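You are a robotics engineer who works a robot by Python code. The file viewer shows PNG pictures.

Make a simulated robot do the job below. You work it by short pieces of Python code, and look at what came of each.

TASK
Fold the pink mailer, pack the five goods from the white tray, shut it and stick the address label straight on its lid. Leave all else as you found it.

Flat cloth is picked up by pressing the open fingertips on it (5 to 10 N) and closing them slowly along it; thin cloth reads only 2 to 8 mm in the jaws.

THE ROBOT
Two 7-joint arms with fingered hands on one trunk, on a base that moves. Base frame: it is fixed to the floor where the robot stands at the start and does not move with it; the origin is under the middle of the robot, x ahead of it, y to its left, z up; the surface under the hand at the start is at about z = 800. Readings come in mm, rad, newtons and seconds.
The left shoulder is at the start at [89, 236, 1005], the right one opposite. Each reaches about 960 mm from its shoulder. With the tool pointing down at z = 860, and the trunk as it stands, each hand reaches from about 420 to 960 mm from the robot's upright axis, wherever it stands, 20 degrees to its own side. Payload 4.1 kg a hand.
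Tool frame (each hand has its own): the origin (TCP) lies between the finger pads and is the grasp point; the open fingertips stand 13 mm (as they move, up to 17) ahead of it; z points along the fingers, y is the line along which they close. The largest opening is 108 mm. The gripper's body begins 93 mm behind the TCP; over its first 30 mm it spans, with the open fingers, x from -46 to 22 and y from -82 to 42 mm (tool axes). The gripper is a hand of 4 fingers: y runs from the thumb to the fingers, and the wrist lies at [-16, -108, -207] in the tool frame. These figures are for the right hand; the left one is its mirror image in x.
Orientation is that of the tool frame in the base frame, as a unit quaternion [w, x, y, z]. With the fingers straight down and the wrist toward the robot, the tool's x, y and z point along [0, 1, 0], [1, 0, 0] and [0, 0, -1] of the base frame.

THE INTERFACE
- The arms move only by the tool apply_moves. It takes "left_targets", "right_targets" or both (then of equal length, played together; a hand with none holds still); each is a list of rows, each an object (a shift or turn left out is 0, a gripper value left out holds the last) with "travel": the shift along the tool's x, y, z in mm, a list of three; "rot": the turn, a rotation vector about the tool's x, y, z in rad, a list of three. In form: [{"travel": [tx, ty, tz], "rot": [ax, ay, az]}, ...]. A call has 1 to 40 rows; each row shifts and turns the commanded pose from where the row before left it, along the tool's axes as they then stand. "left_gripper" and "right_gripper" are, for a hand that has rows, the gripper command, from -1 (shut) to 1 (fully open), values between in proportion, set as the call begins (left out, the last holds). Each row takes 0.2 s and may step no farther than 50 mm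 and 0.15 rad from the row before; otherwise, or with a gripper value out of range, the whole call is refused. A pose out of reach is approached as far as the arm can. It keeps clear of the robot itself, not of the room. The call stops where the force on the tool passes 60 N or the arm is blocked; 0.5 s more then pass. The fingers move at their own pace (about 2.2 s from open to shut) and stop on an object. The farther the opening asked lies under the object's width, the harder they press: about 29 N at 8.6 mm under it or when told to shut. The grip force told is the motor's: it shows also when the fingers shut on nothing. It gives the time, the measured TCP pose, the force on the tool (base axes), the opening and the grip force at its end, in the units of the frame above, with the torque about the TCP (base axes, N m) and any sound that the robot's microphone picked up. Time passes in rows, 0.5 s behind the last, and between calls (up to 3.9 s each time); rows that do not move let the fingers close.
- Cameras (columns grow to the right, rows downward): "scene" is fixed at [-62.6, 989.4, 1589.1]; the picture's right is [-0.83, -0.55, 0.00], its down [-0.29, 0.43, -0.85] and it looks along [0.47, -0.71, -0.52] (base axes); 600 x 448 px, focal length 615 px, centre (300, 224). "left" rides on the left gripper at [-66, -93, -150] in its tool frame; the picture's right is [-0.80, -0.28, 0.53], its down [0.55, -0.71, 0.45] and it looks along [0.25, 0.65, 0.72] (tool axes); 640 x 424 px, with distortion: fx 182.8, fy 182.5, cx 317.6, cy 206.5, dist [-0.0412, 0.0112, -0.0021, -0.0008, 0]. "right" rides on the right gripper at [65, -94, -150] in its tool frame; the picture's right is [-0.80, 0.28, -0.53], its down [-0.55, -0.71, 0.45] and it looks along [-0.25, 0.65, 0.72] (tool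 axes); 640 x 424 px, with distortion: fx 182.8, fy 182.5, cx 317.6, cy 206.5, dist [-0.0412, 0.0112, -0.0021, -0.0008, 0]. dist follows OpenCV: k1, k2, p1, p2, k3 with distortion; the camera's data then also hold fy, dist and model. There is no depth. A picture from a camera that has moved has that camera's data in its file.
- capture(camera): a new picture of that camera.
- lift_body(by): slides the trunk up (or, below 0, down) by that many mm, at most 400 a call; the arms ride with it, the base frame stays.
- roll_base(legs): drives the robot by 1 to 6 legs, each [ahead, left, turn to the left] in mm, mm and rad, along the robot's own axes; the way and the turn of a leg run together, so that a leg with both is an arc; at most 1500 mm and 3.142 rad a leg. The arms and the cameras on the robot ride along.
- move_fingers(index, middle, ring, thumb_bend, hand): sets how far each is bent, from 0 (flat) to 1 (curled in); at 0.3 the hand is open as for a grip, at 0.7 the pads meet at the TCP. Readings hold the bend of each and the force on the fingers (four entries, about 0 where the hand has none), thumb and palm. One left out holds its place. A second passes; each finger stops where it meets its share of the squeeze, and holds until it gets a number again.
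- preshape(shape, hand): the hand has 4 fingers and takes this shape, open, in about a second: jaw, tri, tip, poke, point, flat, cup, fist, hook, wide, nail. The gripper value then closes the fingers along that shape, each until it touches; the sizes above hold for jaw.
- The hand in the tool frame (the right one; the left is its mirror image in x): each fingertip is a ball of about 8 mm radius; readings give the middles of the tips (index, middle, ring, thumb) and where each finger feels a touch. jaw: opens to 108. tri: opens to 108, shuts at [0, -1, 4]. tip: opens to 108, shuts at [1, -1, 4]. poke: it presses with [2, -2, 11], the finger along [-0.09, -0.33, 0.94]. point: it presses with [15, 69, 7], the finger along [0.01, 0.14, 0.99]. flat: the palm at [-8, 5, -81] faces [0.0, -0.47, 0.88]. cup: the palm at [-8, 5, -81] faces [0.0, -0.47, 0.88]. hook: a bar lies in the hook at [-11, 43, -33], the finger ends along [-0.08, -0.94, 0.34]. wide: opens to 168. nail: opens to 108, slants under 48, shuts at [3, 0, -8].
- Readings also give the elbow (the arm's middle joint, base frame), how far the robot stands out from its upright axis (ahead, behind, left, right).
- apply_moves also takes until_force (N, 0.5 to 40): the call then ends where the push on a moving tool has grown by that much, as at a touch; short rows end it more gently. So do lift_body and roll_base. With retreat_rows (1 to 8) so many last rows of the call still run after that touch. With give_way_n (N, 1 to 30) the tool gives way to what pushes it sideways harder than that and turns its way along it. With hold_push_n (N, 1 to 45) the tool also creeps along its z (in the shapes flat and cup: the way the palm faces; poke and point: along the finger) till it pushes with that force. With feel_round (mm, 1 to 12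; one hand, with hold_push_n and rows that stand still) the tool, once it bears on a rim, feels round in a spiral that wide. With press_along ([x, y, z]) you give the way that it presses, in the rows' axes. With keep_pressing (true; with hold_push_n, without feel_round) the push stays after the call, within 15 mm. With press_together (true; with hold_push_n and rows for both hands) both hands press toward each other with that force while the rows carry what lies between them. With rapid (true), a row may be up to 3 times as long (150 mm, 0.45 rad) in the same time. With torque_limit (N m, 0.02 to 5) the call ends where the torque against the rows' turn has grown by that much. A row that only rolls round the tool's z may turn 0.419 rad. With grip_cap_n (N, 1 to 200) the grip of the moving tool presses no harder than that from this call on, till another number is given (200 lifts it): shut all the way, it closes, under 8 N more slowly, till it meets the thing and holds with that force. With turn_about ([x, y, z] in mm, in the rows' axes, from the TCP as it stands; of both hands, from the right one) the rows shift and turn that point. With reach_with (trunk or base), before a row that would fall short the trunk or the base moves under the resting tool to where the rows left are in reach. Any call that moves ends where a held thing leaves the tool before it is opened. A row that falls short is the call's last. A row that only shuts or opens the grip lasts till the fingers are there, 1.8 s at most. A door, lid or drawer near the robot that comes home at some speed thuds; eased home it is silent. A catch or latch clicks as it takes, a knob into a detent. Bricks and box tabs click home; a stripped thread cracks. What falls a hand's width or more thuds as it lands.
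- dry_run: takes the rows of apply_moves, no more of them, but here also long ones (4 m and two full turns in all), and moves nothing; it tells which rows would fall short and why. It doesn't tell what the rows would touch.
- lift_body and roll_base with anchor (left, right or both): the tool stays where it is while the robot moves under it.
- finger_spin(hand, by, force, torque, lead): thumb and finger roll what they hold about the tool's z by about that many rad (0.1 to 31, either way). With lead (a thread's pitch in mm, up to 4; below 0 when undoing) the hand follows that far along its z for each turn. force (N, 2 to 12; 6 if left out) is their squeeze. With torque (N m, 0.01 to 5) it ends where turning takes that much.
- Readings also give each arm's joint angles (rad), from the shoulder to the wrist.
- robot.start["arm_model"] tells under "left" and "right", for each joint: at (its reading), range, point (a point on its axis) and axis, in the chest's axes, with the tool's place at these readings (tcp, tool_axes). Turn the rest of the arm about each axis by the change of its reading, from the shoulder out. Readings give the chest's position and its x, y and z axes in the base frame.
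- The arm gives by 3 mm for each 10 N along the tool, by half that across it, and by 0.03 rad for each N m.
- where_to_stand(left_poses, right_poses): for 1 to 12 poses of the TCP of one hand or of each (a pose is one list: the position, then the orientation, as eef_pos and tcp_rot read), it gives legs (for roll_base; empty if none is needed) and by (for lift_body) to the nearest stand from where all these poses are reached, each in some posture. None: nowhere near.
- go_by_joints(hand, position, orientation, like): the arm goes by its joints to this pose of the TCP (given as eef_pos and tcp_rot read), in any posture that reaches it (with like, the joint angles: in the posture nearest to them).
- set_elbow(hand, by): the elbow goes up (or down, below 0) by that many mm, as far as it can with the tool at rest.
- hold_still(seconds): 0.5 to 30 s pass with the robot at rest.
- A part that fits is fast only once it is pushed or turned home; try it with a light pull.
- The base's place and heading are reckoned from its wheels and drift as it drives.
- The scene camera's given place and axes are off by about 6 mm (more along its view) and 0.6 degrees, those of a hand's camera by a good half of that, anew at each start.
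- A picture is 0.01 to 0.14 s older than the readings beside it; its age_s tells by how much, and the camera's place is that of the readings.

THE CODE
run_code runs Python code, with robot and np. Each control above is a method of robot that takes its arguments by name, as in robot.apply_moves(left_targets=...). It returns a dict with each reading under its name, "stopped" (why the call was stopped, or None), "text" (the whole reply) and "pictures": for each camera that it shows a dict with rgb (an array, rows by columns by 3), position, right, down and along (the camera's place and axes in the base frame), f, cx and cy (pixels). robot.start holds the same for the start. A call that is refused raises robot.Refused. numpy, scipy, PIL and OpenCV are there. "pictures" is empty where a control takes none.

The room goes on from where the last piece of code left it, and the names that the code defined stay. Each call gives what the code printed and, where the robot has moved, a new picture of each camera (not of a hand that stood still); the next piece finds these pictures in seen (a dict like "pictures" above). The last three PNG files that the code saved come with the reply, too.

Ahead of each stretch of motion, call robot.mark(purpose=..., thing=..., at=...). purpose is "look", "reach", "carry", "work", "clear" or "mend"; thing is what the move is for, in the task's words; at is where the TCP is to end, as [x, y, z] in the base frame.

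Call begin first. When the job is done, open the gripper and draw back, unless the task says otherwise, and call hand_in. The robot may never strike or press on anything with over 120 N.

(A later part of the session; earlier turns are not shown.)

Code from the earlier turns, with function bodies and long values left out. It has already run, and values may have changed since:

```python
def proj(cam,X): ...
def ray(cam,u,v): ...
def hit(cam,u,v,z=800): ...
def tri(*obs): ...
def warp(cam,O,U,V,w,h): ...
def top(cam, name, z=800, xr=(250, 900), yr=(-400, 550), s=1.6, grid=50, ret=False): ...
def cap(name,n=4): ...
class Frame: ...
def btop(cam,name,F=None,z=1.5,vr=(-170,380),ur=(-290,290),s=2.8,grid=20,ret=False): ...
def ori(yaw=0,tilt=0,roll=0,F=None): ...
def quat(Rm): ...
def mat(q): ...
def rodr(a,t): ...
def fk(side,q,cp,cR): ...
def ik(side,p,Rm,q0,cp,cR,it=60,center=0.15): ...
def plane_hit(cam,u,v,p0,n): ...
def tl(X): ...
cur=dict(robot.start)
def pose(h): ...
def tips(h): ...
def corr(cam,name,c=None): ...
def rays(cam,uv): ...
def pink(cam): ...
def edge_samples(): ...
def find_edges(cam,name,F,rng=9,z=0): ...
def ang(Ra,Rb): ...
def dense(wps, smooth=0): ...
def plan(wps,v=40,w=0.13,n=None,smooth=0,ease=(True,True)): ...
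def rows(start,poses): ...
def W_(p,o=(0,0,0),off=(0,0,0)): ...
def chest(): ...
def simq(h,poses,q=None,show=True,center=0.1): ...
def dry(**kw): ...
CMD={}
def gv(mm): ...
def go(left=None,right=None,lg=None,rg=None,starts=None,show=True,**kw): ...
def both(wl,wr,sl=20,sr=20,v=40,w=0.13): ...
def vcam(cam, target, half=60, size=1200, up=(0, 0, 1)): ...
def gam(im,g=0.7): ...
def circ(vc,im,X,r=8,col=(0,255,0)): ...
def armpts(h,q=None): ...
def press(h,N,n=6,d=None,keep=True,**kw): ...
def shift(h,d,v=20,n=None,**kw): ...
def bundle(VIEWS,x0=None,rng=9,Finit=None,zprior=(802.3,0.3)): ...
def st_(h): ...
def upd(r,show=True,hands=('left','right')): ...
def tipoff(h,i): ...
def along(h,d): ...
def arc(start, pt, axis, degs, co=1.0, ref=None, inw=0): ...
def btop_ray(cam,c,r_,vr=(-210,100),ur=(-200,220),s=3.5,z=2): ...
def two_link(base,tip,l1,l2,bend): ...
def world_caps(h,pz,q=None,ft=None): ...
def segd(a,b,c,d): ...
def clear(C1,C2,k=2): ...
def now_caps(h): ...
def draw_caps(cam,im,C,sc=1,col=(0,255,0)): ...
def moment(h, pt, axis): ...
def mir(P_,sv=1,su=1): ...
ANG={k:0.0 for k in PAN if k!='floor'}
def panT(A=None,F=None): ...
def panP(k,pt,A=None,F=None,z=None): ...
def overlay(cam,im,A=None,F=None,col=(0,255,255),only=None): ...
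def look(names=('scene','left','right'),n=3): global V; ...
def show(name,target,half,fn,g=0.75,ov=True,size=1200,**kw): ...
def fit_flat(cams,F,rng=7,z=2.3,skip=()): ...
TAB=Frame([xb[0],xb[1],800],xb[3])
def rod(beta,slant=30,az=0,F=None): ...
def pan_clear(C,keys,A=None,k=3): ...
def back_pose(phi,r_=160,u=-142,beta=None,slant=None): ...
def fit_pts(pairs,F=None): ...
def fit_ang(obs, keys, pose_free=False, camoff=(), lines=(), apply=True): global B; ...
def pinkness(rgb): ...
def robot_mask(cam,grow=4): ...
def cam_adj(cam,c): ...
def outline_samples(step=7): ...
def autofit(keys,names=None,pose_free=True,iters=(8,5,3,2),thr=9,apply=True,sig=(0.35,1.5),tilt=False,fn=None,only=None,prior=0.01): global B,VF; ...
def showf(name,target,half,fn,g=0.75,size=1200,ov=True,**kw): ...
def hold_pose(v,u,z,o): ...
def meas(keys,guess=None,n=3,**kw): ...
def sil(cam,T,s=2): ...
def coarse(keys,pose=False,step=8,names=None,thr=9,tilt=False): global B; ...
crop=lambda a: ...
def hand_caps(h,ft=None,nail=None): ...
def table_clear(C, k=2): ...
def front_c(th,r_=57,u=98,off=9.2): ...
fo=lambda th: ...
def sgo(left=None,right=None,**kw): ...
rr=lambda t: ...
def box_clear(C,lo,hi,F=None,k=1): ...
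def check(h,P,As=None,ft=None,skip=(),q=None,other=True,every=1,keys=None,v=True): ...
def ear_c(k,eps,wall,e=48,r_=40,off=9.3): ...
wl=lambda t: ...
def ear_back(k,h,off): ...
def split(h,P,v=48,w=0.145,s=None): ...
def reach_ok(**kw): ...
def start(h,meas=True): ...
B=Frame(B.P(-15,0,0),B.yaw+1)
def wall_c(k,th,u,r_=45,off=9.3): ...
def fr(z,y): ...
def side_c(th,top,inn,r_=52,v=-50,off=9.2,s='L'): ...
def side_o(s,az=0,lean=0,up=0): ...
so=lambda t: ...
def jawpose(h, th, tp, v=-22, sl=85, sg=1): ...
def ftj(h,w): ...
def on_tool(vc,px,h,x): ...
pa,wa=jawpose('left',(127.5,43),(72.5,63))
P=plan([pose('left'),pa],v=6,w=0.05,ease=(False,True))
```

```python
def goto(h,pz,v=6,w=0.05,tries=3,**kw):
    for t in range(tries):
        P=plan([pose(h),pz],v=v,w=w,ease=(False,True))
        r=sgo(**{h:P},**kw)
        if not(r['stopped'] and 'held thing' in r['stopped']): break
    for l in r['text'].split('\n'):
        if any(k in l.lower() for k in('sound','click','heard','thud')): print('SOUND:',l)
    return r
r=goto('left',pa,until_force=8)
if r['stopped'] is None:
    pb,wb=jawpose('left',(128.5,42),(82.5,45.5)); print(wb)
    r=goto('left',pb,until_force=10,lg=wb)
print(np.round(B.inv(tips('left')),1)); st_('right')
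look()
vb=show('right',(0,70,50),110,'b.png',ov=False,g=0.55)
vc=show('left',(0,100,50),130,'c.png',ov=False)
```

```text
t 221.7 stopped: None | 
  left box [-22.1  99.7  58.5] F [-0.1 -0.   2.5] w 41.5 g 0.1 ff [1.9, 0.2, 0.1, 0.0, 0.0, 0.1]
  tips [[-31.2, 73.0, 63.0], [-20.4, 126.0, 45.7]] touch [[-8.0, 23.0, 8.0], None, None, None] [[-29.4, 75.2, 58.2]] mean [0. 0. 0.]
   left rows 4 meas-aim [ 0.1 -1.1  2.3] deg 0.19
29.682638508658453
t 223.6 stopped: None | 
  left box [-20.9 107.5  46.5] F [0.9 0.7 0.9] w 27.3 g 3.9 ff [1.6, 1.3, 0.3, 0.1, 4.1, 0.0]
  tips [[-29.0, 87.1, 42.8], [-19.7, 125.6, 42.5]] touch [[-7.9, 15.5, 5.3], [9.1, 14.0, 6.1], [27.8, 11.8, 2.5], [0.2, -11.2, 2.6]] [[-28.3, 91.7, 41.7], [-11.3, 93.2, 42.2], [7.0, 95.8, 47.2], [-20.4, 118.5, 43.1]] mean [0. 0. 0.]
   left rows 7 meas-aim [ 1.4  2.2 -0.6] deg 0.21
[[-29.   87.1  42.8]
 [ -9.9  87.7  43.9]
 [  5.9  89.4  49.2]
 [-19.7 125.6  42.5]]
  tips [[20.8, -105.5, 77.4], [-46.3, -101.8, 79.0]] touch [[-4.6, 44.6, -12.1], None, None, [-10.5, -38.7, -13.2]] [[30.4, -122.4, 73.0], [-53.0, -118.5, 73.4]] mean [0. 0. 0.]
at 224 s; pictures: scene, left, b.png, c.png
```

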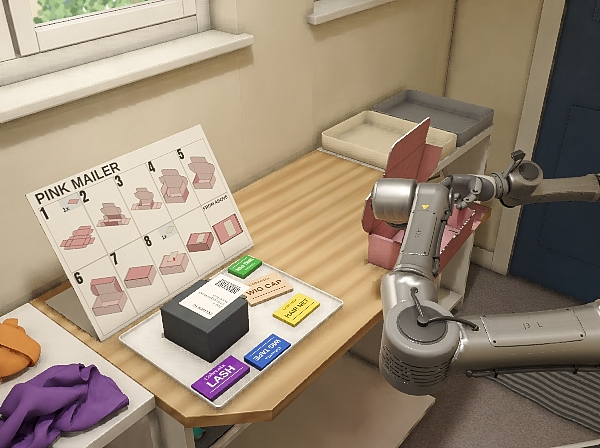

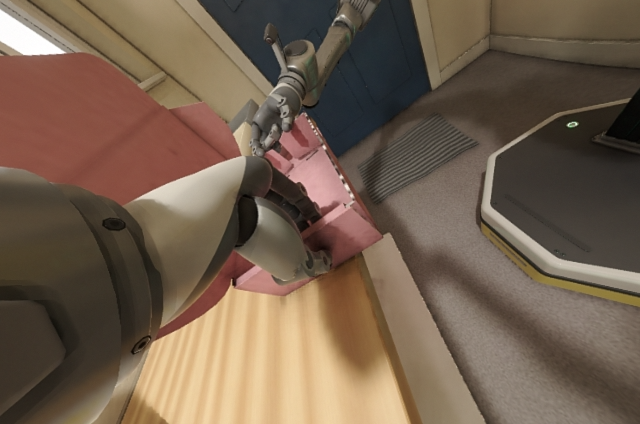

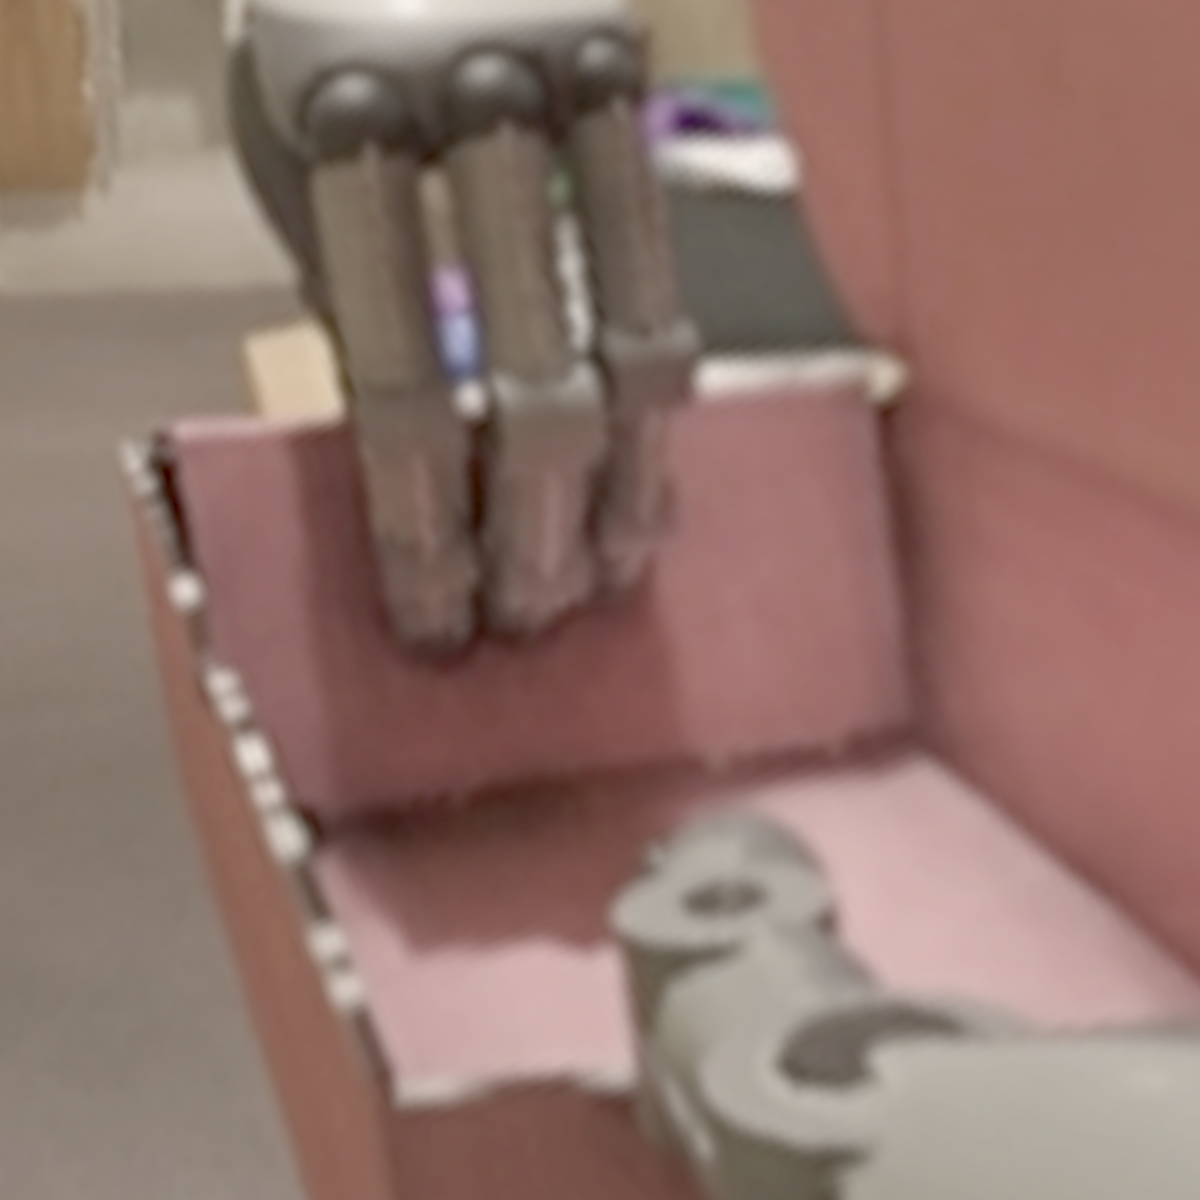

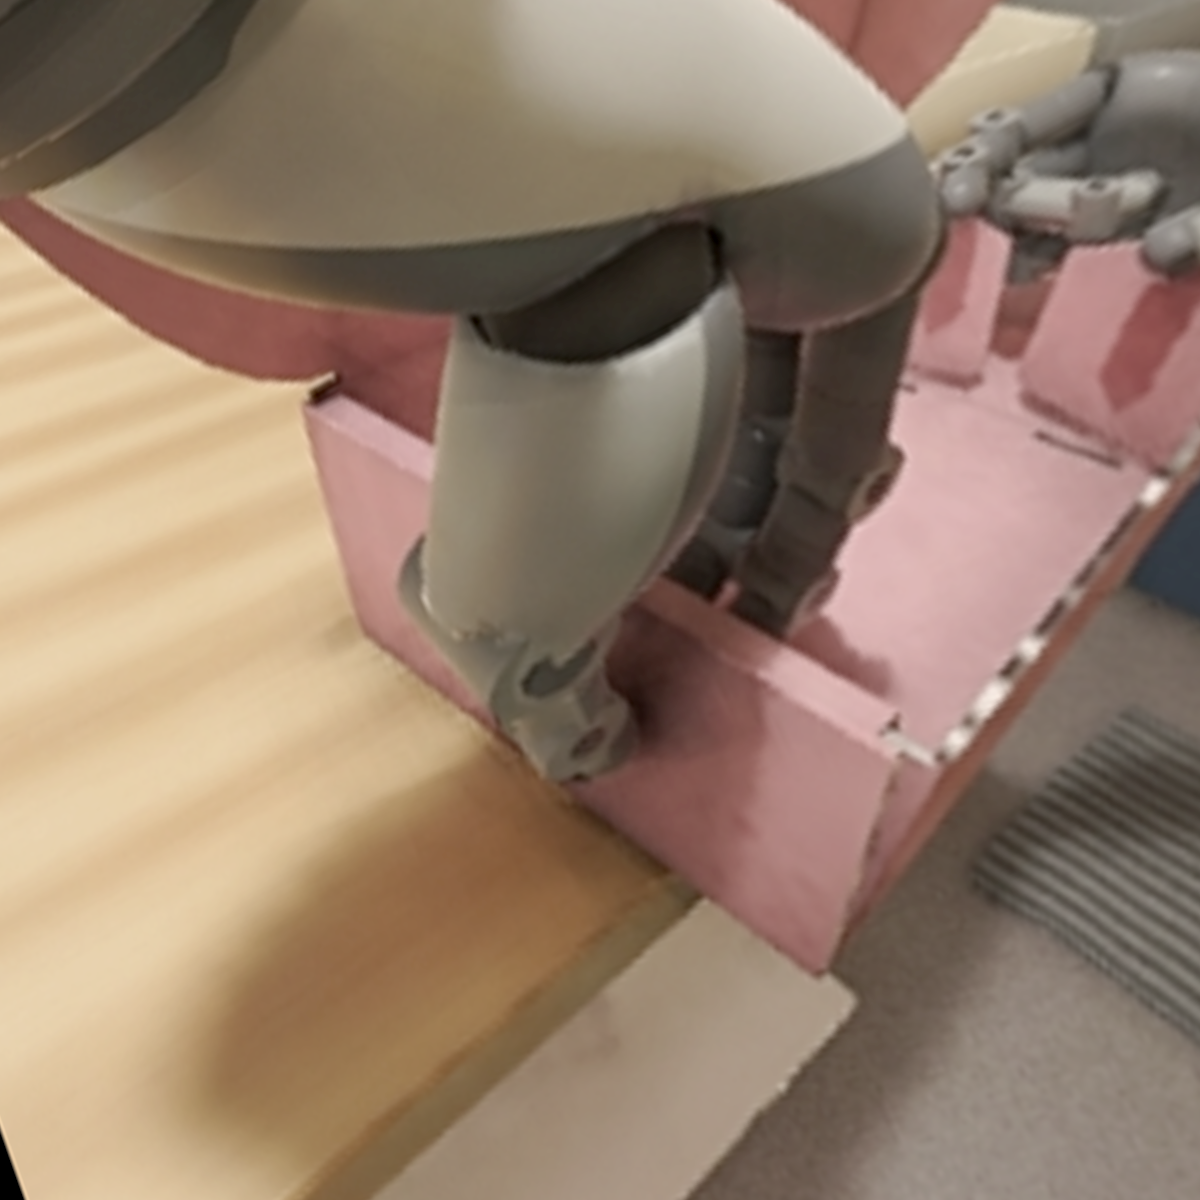

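```python
pc,wc=jawpose('left',(125,38),(99,37)); print(wc,np.round(B.inv(pc[0]),1))
p0,R0_=pose('left')
P=plan([pose('left'),pc],v=2.5,w=0.05,ease=(False,True)); print(len(P))
r=sgo(left=P+[P[-1]]*2,lg=0,grip_cap_n=16,until_force=15)
print('\n'.join(l for l in r['text'].split('\n') if not l.startswith(('right_','chest','stands','trunk','robot'))))
print(np.round(B.inv(tips('left')),1)); st_('right')
look()
vb=show('right',(0,90,40),100,'b.png',ov=False,g=0.55)
vc=show('left',(0,100,50),130,'c.png',ov=False)
```

```text
9.189397693883592 [-22.3 111.4  40.9]
3
t 225.2 stopped: None | 
  left box [-24.2 109.2  43.8] F [-0.5  0.3  8.5] w 21.7 g 15.8 ff [7.4, 5.6, 0.9, 0.1, 12.1, 0.1]
  tips [[-31.8, 92.5, 39.7], [-23.9, 123.0, 42.5]] touch [[-7.8, 11.7, 5.3], [8.8, 12.2, 5.4], [27.1, 9.9, 1.7], [-0.1, -7.8, 1.6]] [[-31.5, 97.8, 37.4], [-14.9, 97.2, 38.8], [3.0, 99.3, 44.3], [-24.1, 117.1, 42.5]] mean [ 0.78 -1.46  7.78]
   left rows 5 meas-aim [-1.9 -2.2  2.9] deg 0.41
time: 225.2
left_eef_pos: [324.6, -34.5, 843.8]
left_tcp_rot: [-0.018, 0.999, -0.003, 0.047]
left_contact_force: [-0.5, 0.3, 8.5]
left_mean force: [0.78, -1.46, 7.78]
left_torque: [-0.1, 0.0, -0.01]
left_gripper_width: 21.7
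left_gripper_force: 15.8
left_shape: jaw
left_bend: [0.64, 0.64, 0.65, 0.63]
left_finger forces: [7.4, 5.6, 0.9, 0.1, 12.1, 0.1]
left_fingertips: [[-7.9, 16.9, 2.8], [9.6, 17.3, 3.6], [26.8, 15.8, -0.3], [0.1, -13.7, 1.8]]
left_touch: [[-7.8, 11.7, 5.3], [8.8, 12.2, 5.4], [27.1, 9.9, 1.7], [-0.1, -7.8, 1.6]]
left_joint angles: [1.302, 1.002, -1.028, 2.073, 1.695, -1.084, -0.267]
left_elbow: [152.4, 365.9, 1019.0]
left joints allow a turn about the tool's z of: [2.967, -2.793]
[[-31.8  92.5  39.7]
 [-14.3  92.   40.5]
 [  2.5  93.3  46. ]
 [-23.9 123.   42.5]]
  tips [[21.5, -106.1, 76.9], [-46.5, -102.0, 79.0]] touch [[-5.5, 44.3, -10.9], None, None, [-9.9, -38.9, -12.9]] [[29.9, -121.4, 72.0], [-53.3, -118.3, 74.0]] mean [0.35 0.24 1.73]
at 225 s; pictures: scene, left, b.png, c.png
```

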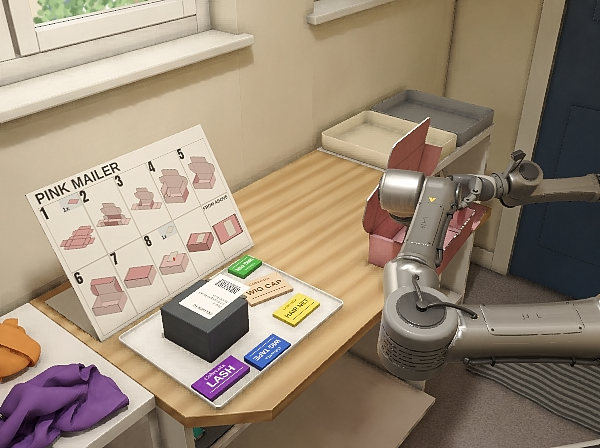

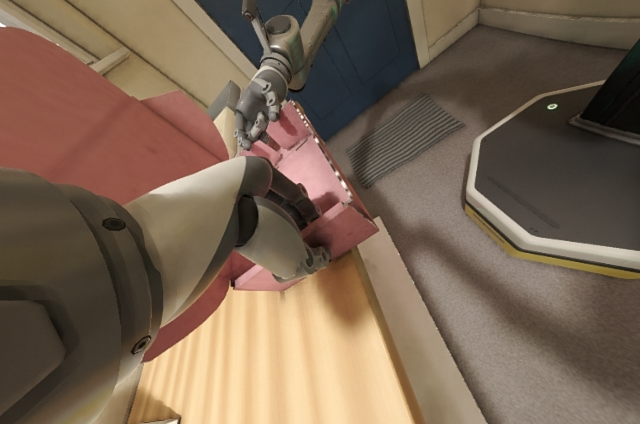

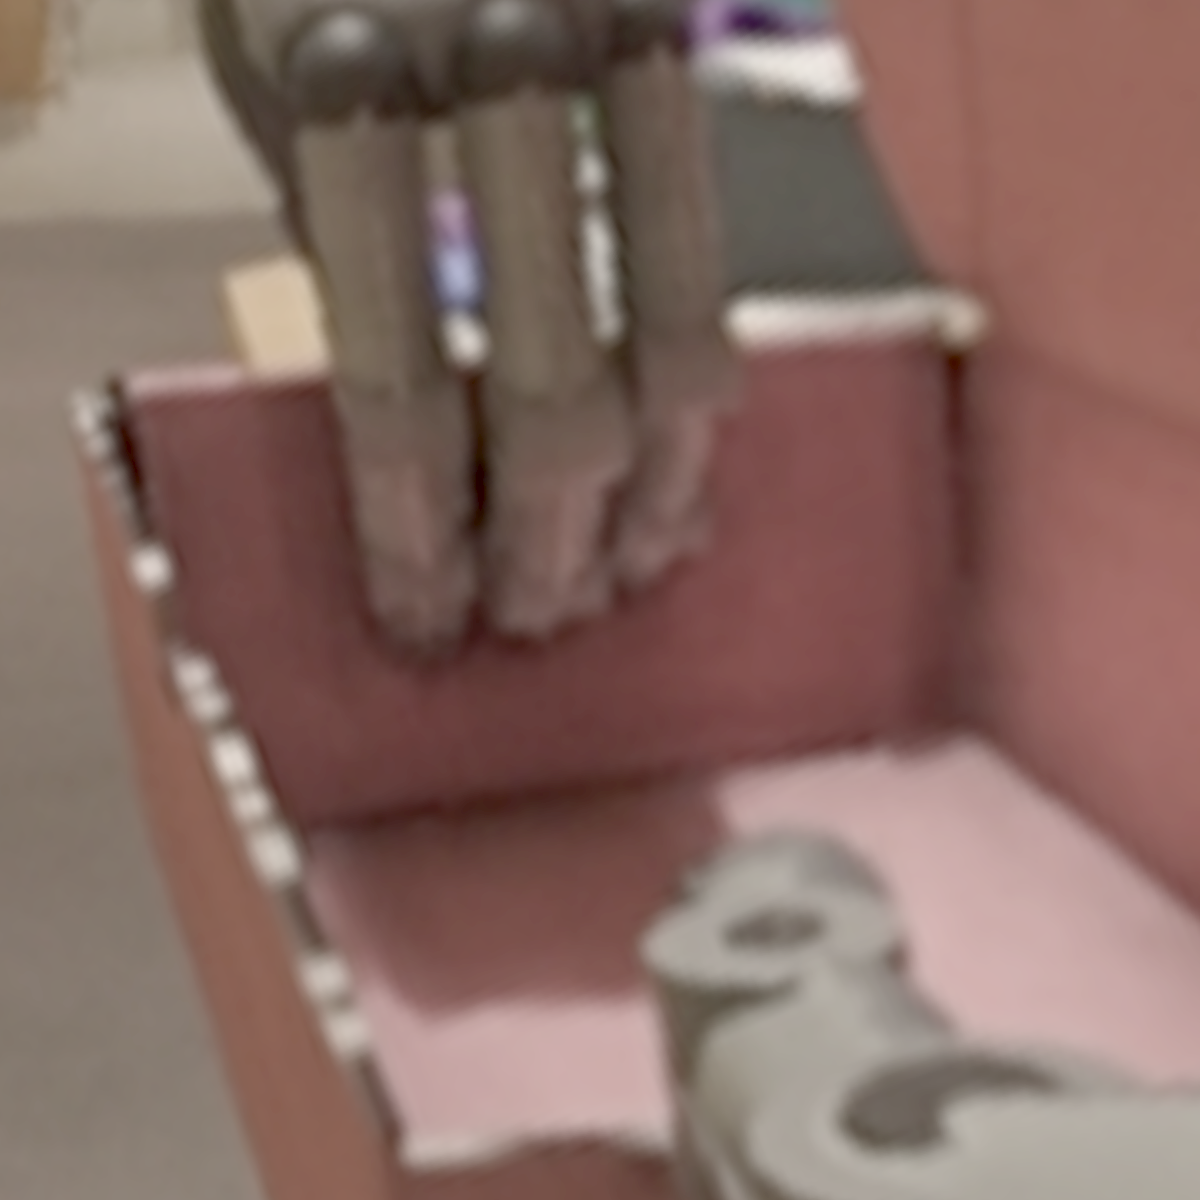

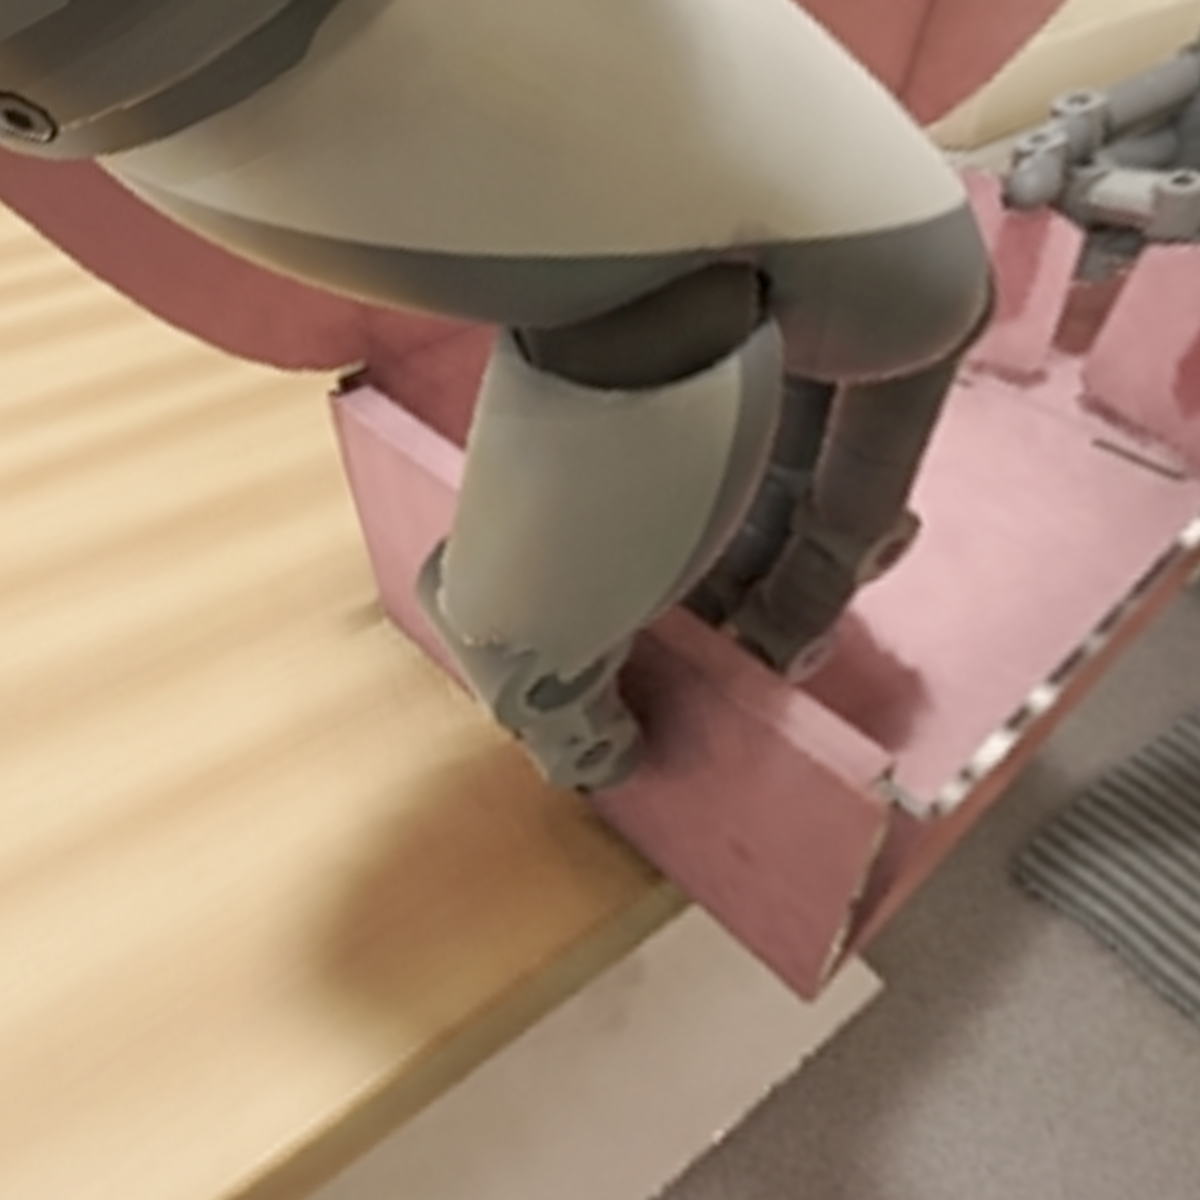

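```python
pd,_=jawpose('left',(124.5,41.5),(99,43.5))
s=CMD['left']; P=plan([s,pd],v=2.5,w=0.04,ease=(False,False)); print(len(P),np.round(B.inv(pd[0]),1))
r=go(left=P+[P[-1]]*3,lg=0,grip_cap_n=30,starts={'left':s})
print('\n'.join(l for l in r['text'].split('\n') if not l.startswith(('right_','chest','stands','trunk','robot'))))
print(np.round(B.inv(tips('left')),1)); st_('right')
look()
vb=show('right',(0,90,40),100,'b.png',ov=False,g=0.55)
vc=show('left',(0,100,50),130,'c.png',ov=False)
```

```text
3 [-22.3 111.6  46. ]
t 227.6 stopped: None | 
  left box [-24.6 110.9  43.7] F [ 0.4 -0.1 -0.4] w 11.8 g 28.6 ff [11.9, 7.5, 3.1, 0.0, 21.6, 0.1]
  tips [[-34.7, 98.8, 41.7], [-25.3, 118.9, 41.7]] touch [[-9.7, 6.5, 2.5], [9.8, 7.1, 3.1], [27.2, 6.5, -1.3], [-0.9, -2.6, 1.1]] [[-34.0, 104.2, 40.8], [-14.6, 103.7, 42.0], [2.4, 104.7, 47.9], [-25.4, 113.4, 42.3]] mean [-0.03 -0.57  0.09]
   left rows 6 meas-aim [-2.3 -0.6 -2.3] deg 0.29
time: 227.6
left_eef_pos: [324.2, -32.8, 843.7]
left_tcp_rot: [0.037, 0.998, -0.001, 0.044]
left_contact_force: [0.4, -0.1, -0.4]
left_mean force: [-0.03, -0.57, 0.09]
left_torque: [0.02, -0.06, -0.04]
left_gripper_width: 11.8
left_gripper_force: 28.6
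left_shape: jaw
left_bend: [0.69, 0.68, 0.67, 0.66]
left_finger forces: [11.9, 7.5, 3.1, 0.0, 21.6, 0.1]
left_fingertips: [[-10.3, 12.0, 2.0], [9.9, 11.9, 2.9], [26.7, 12.1, -1.5], [-0.9, -8.1, 1.3]]
left_touch: [[-9.7, 6.5, 2.5], [9.8, 7.1, 3.1], [27.2, 6.5, -1.3], [-0.9, -2.6, 1.1]]
left_joint angles: [1.243, 1.042, -0.988, 2.08, 1.749, -0.995, -0.335]
left_elbow: [141.0, 383.6, 1006.1]
left joints allow a turn about the tool's z of: [2.967, -2.793]
[[-34.7  98.8  41.7]
 [-14.5  98.9  42.6]
 [  1.9  99.1  48.4]
 [-25.3 118.9  41.7]]
  tips [[21.7, -106.0, 77.0], [-46.3, -101.9, 79.1]] touch [[-5.9, 45.0, -11.8], None, None, [-11.2, -41.2, -16.8]] [[30.8, -122.3, 71.7], [-55.7, -122.0, 73.2]] mean [ 0.22 -0.42  2.62]
at 228 s; pictures: scene, left, b.png, c.png
```

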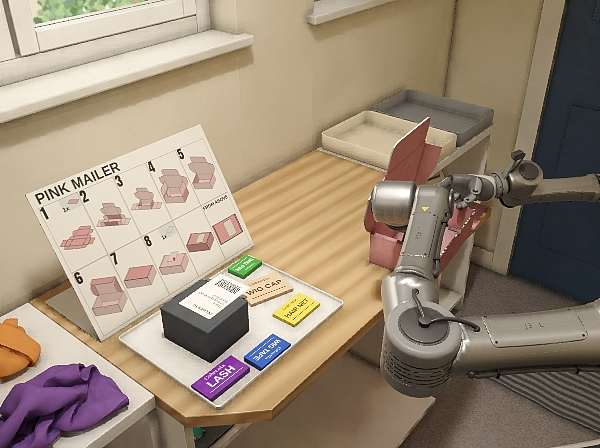

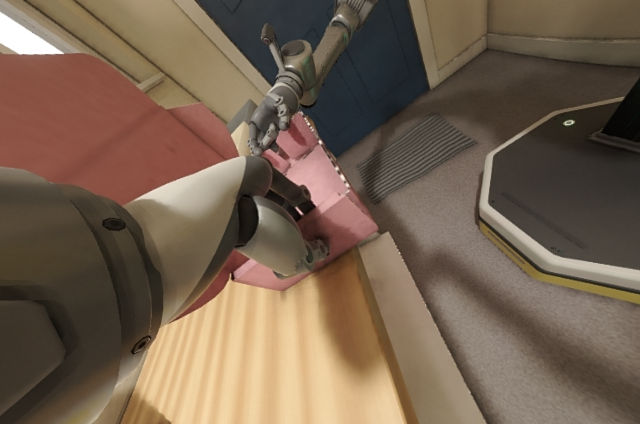

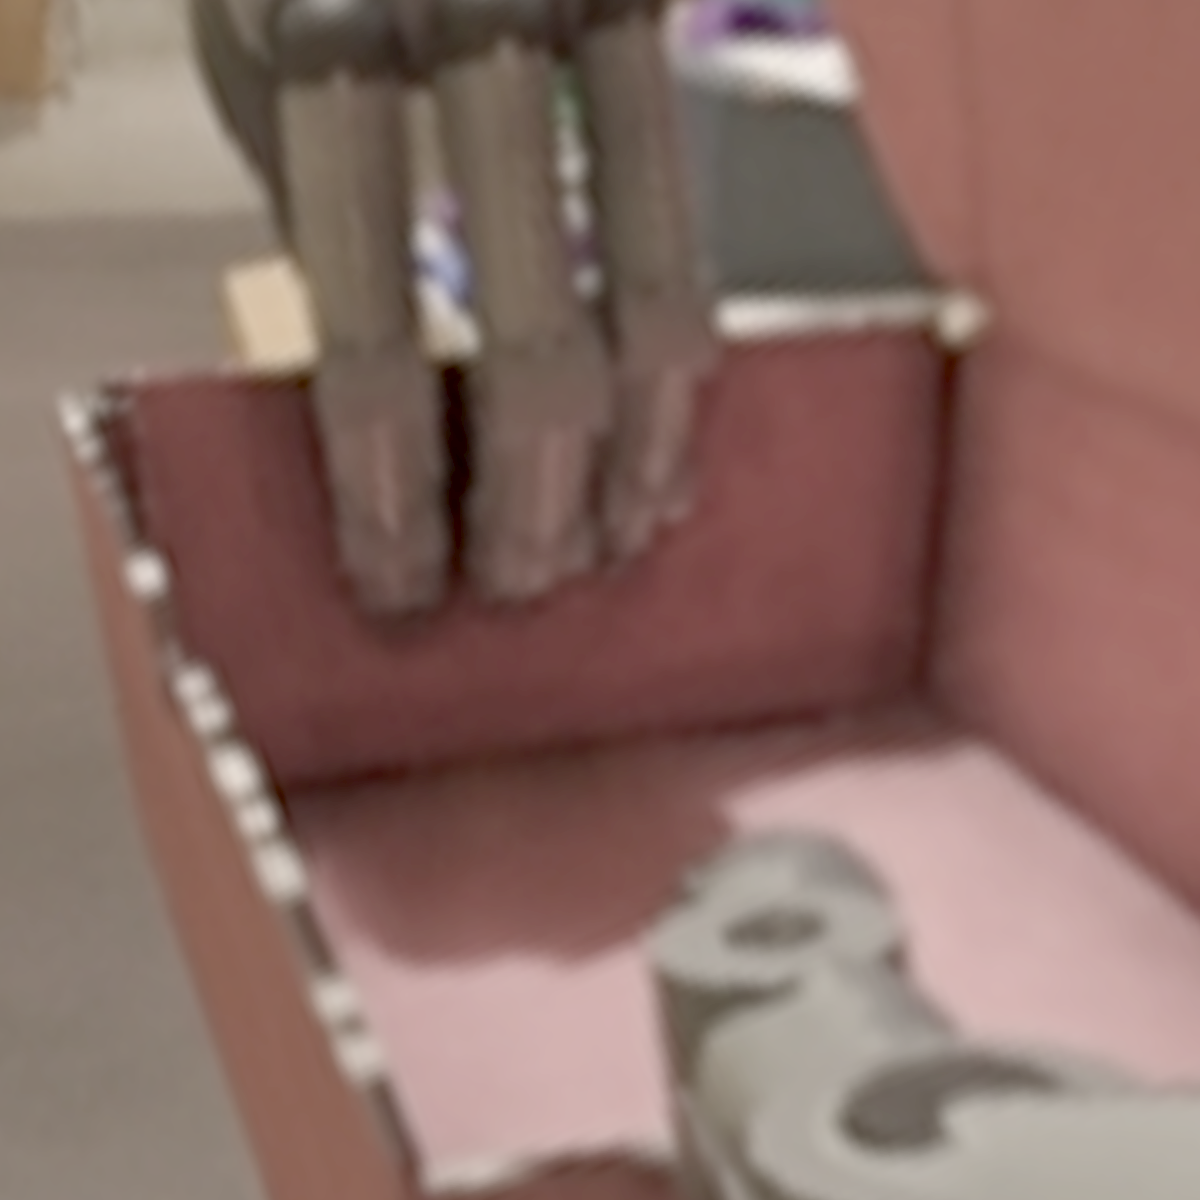

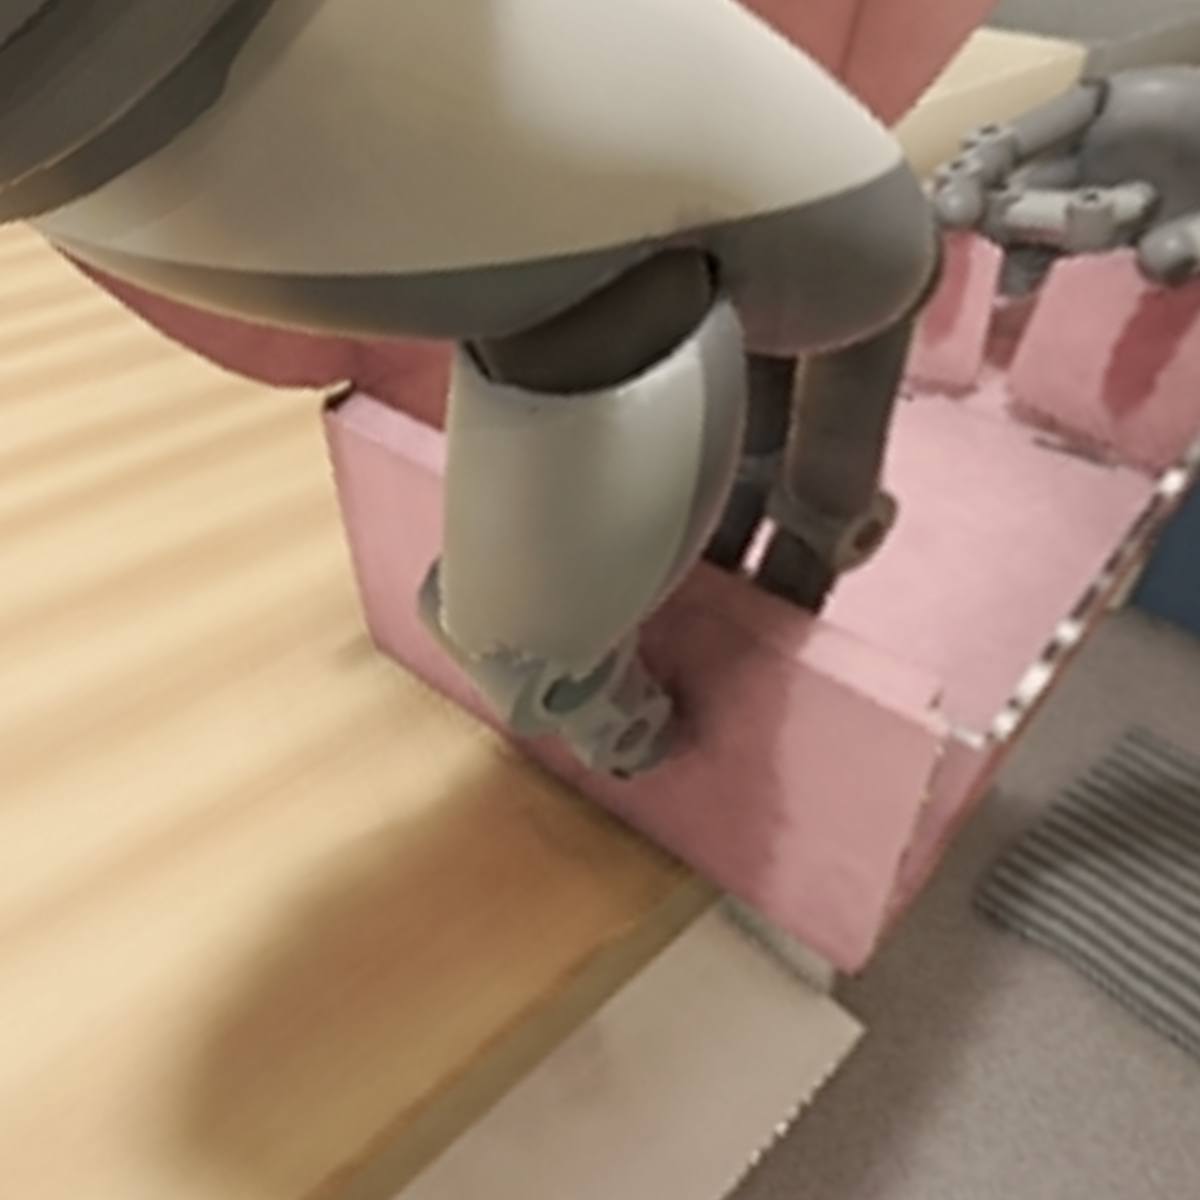

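```python
ANG.update(topL=75,inL=105,outL=91)
B_old=B
_=autofit(['front','back','lid','tuck','dustR','dustL','outL'],names=['scene','right','left'],pose_free=True,iters=(8,5,3,2),tilt=True)
print(np.round(TAB.inv(B.o),1), round(B.yaw-TAB.yaw,2)); st_('left')
vb=showf('right',(0,100,35),100,'b.png',ov=True,g=0.5)
vc=showf('left',(-20,110,40),100,'c.png',ov=True)
va=showf('scene',(0,60,40),150,'a.png',ov=True)
```

```text
{'front': (84.0, 0.6), 'back': (83.4, 0.8), 'lid': (16.3, 1.0), 'tuck': (-0.4, 0.9), 'dustR': (26.2, 0.6), 'dustL': (0.9, 0.8), 'outL': (84.3, 2.0)} pose [-1.7 -1.7  1.5  1.6  0.4  0. ] n {'scene': 169, 'right': 210, 'left': 155} med 0.36
  cams {'scene': [-0.0, 0.0, -0.0, 0.0, 0.0, -0.0], 'right': [-0.3, -0.0, -0.1, 0.1, 0.3, -0.8], 'left': [-0.1, 0.0, 0.2, -0.5, 0.8, -0.1]}
[-144.1   15.3    1.6] 7.25
  tips [[-30.4, 101.6, 39.4], [-20.6, 121.5, 39.3]] touch [[-9.7, 6.5, 2.5], [9.8, 7.1, 3.1], [27.2, 6.5, -1.3], [-0.9, -2.6, 1.1]] [[-29.6, 107.0, 38.5], [-10.2, 106.0, 39.7], [6.8, 106.6, 45.5], [-20.7, 116.0, 39.9]] mean [-0.04 -0.57  0.09]
at 228 s; pictures: b.png, c.png, a.png
```

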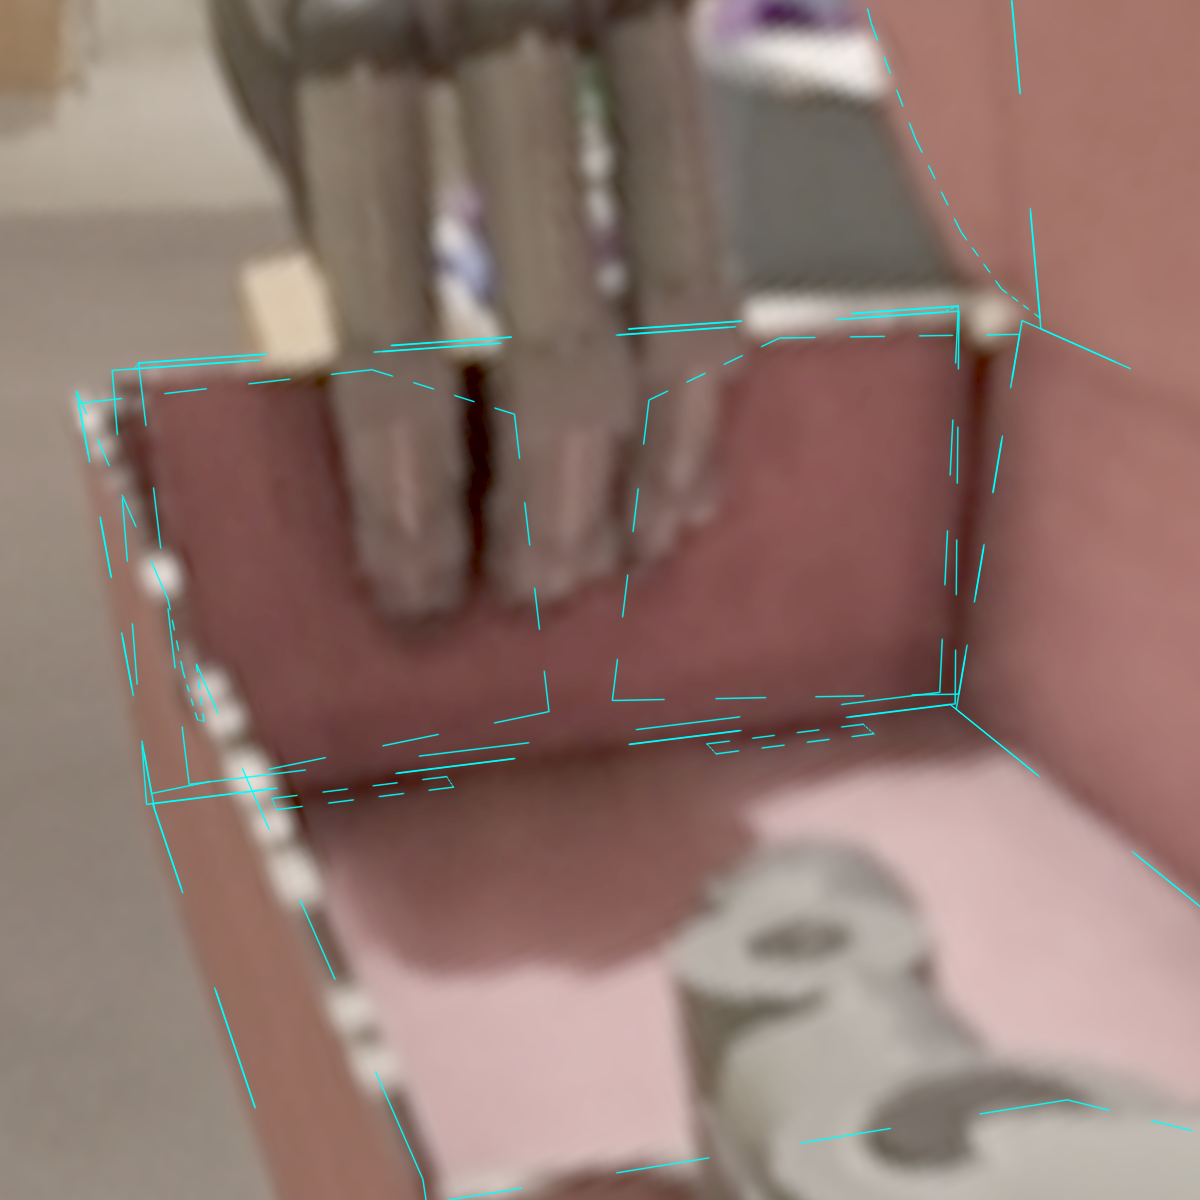

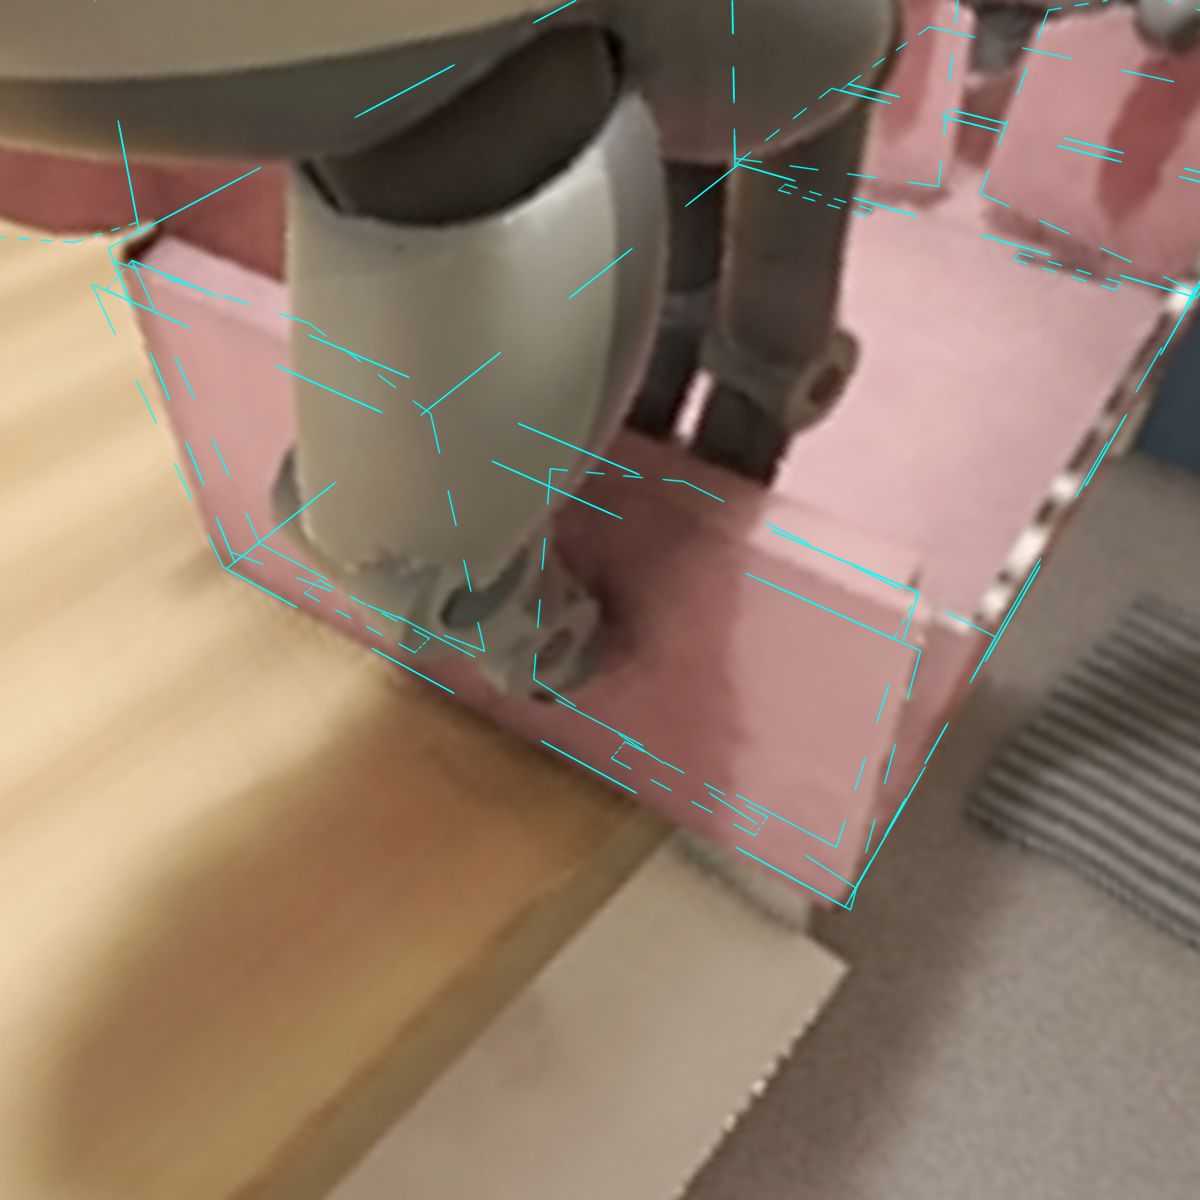

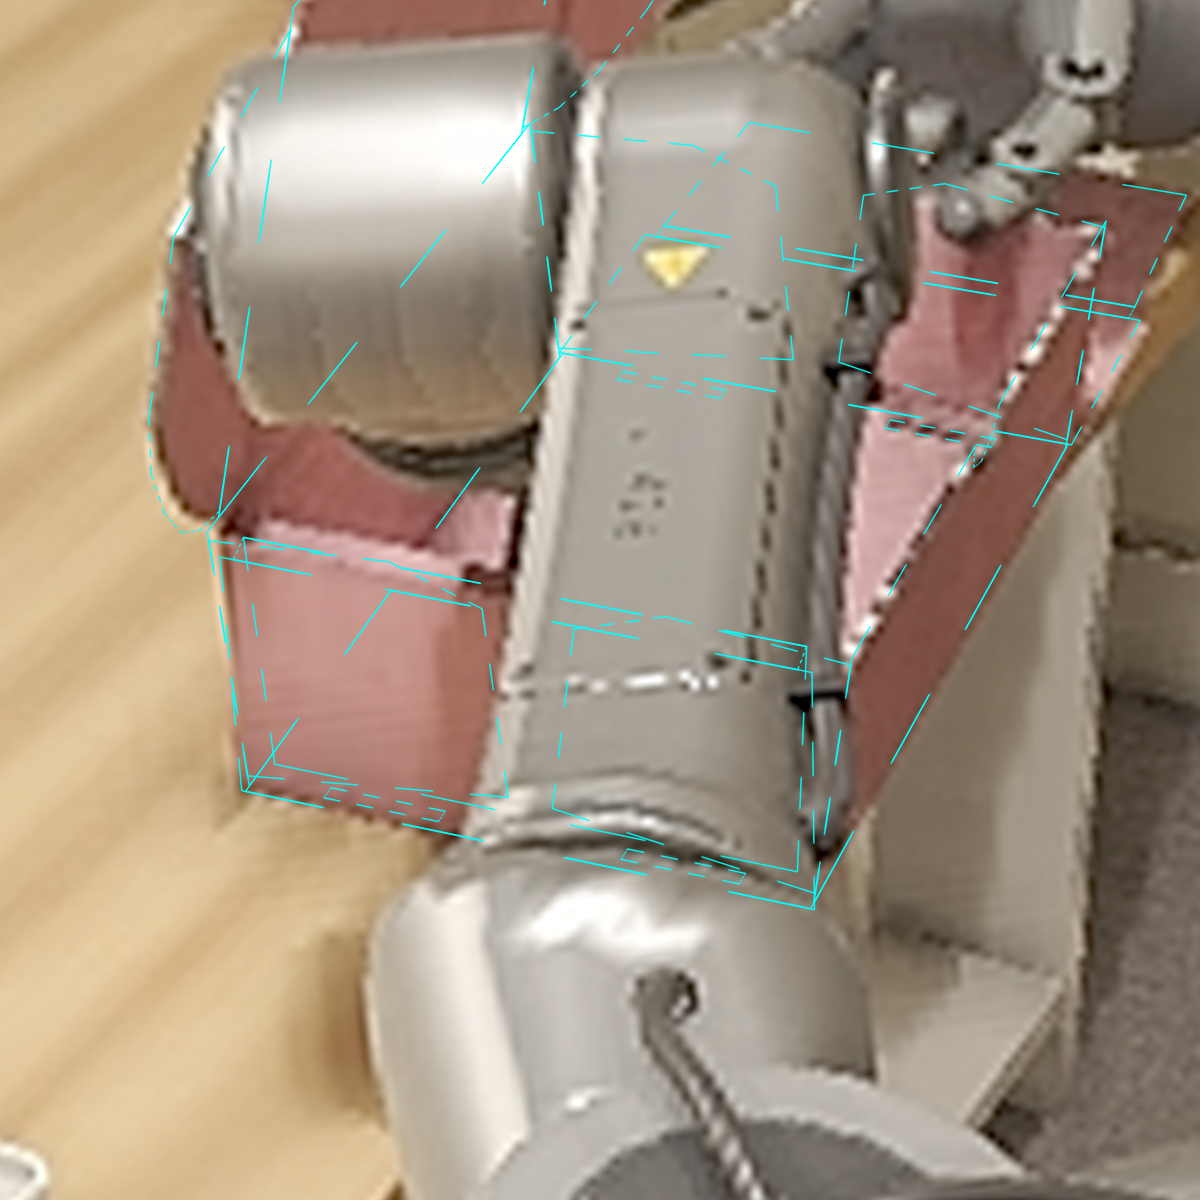

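```python
B=Frame(TAB.P(-144.1,15.3,0),TAB.yaw+7.25); ANG['outL']=90
s=CMD['left']; print(np.round(B.inv(s[0]),1))
pe,_=jawpose('left',(123,24),(102,22.5),v=-20)
P=plan([s,pe],v=3,w=0.03,ease=(False,False)); print(len(P),np.round(B.inv(pe[0]),1))
r=go(left=P,starts={'left':s},until_force=30)
print('\n'.join(l for l in r['text'].split('\n') if not l.startswith(('right_','chest','stands','trunk','robot'))))
print(np.round(B.inv(tips('left')),1)); st_('right')
look()
vb=show('right',(0,100,35),100,'b.png',ov=False,g=0.5)
vc=show('left',(-20,110,40),100,'c.png',ov=False)
```

```text
[-17.7 113.8  46. ]
7 [-20.3 111.8  26.7]
t 229.7 stopped: stopped in row 7 (left hand): the force on the tool changed by as much as was asked; the commanded pose now lies on the row's line, as far along as the tool got | 
  left box [-19.1 112.   42. ] F [1.4 0.5 5.4] w 11.4 g 29.0 ff [12.6, 7.5, 2.8, 0.1, 23.6, 0.1]
  tips [[-25.6, 101.0, 37.2], [-20.1, 121.1, 41.7]] touch [[-6.9, 5.7, 3.0], [9.8, 6.1, 3.0], [27.6, 5.9, 0.2], [-0.9, -3.4, 0.9]] [[-25.8, 106.6, 38.1], [-9.1, 106.0, 39.6], [8.3, 105.8, 44.2], [-19.9, 115.5, 41.2]] mean [0. 0. 0.]
   left rows 7 meas-aim [ 1.2  0.3 15.3] deg 1.36
time: 229.7
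left_eef_pos: [325.1, -34.0, 842.0]
left_tcp_rot: [-0.026, 0.998, 0.006, 0.048]
left_contact_force: [1.4, 0.5, 5.4]
left_torque: [-0.03, 0.02, -0.14]
left_gripper_width: 11.4
left_gripper_force: 29.0
left_shape: jaw
left_bend: [0.7, 0.69, 0.68, 0.66]
left_finger forces: [12.6, 7.5, 2.8, 0.1, 23.6, 0.1]
left_fingertips: [[-6.8, 11.3, 3.6], [10.3, 10.2, 2.8], [28.2, 11.0, -1.4], [-1.1, -9.0, 0.7]]
left_touch: [[-6.9, 5.7, 3.0], [9.8, 6.1, 3.0], [27.6, 5.9, 0.2], [-0.9, -3.4, 0.9]]
left_joint angles: [1.307, 1.005, -1.042, 2.082, 1.676, -1.08, -0.239]
left_elbow: [150.7, 364.0, 1020.0]
left joints allow a turn about the tool's z of: [2.967, -2.793]
stopped in row 7 (left hand): the force on the tool changed by as much as was asked; the commanded pose now lies on the row's line, as far along as the tool got
[[-25.6 101.   37.2]
 [ -8.7 101.8  39.7]
 [  8.7 100.6  45.5]
 [-20.1 121.1  41.7]]
  tips [[19.0, -103.5, 77.7], [-47.3, -99.2, 79.0]] touch [[-6.1, 43.7, -11.9], None, None, [-11.3, -41.0, -15.3]] [[28.0, -121.5, 71.3], [-56.9, -117.6, 72.9]] mean [0. 0. 0.]
at 230 s; pictures: scene, left, b.png, c.png
```

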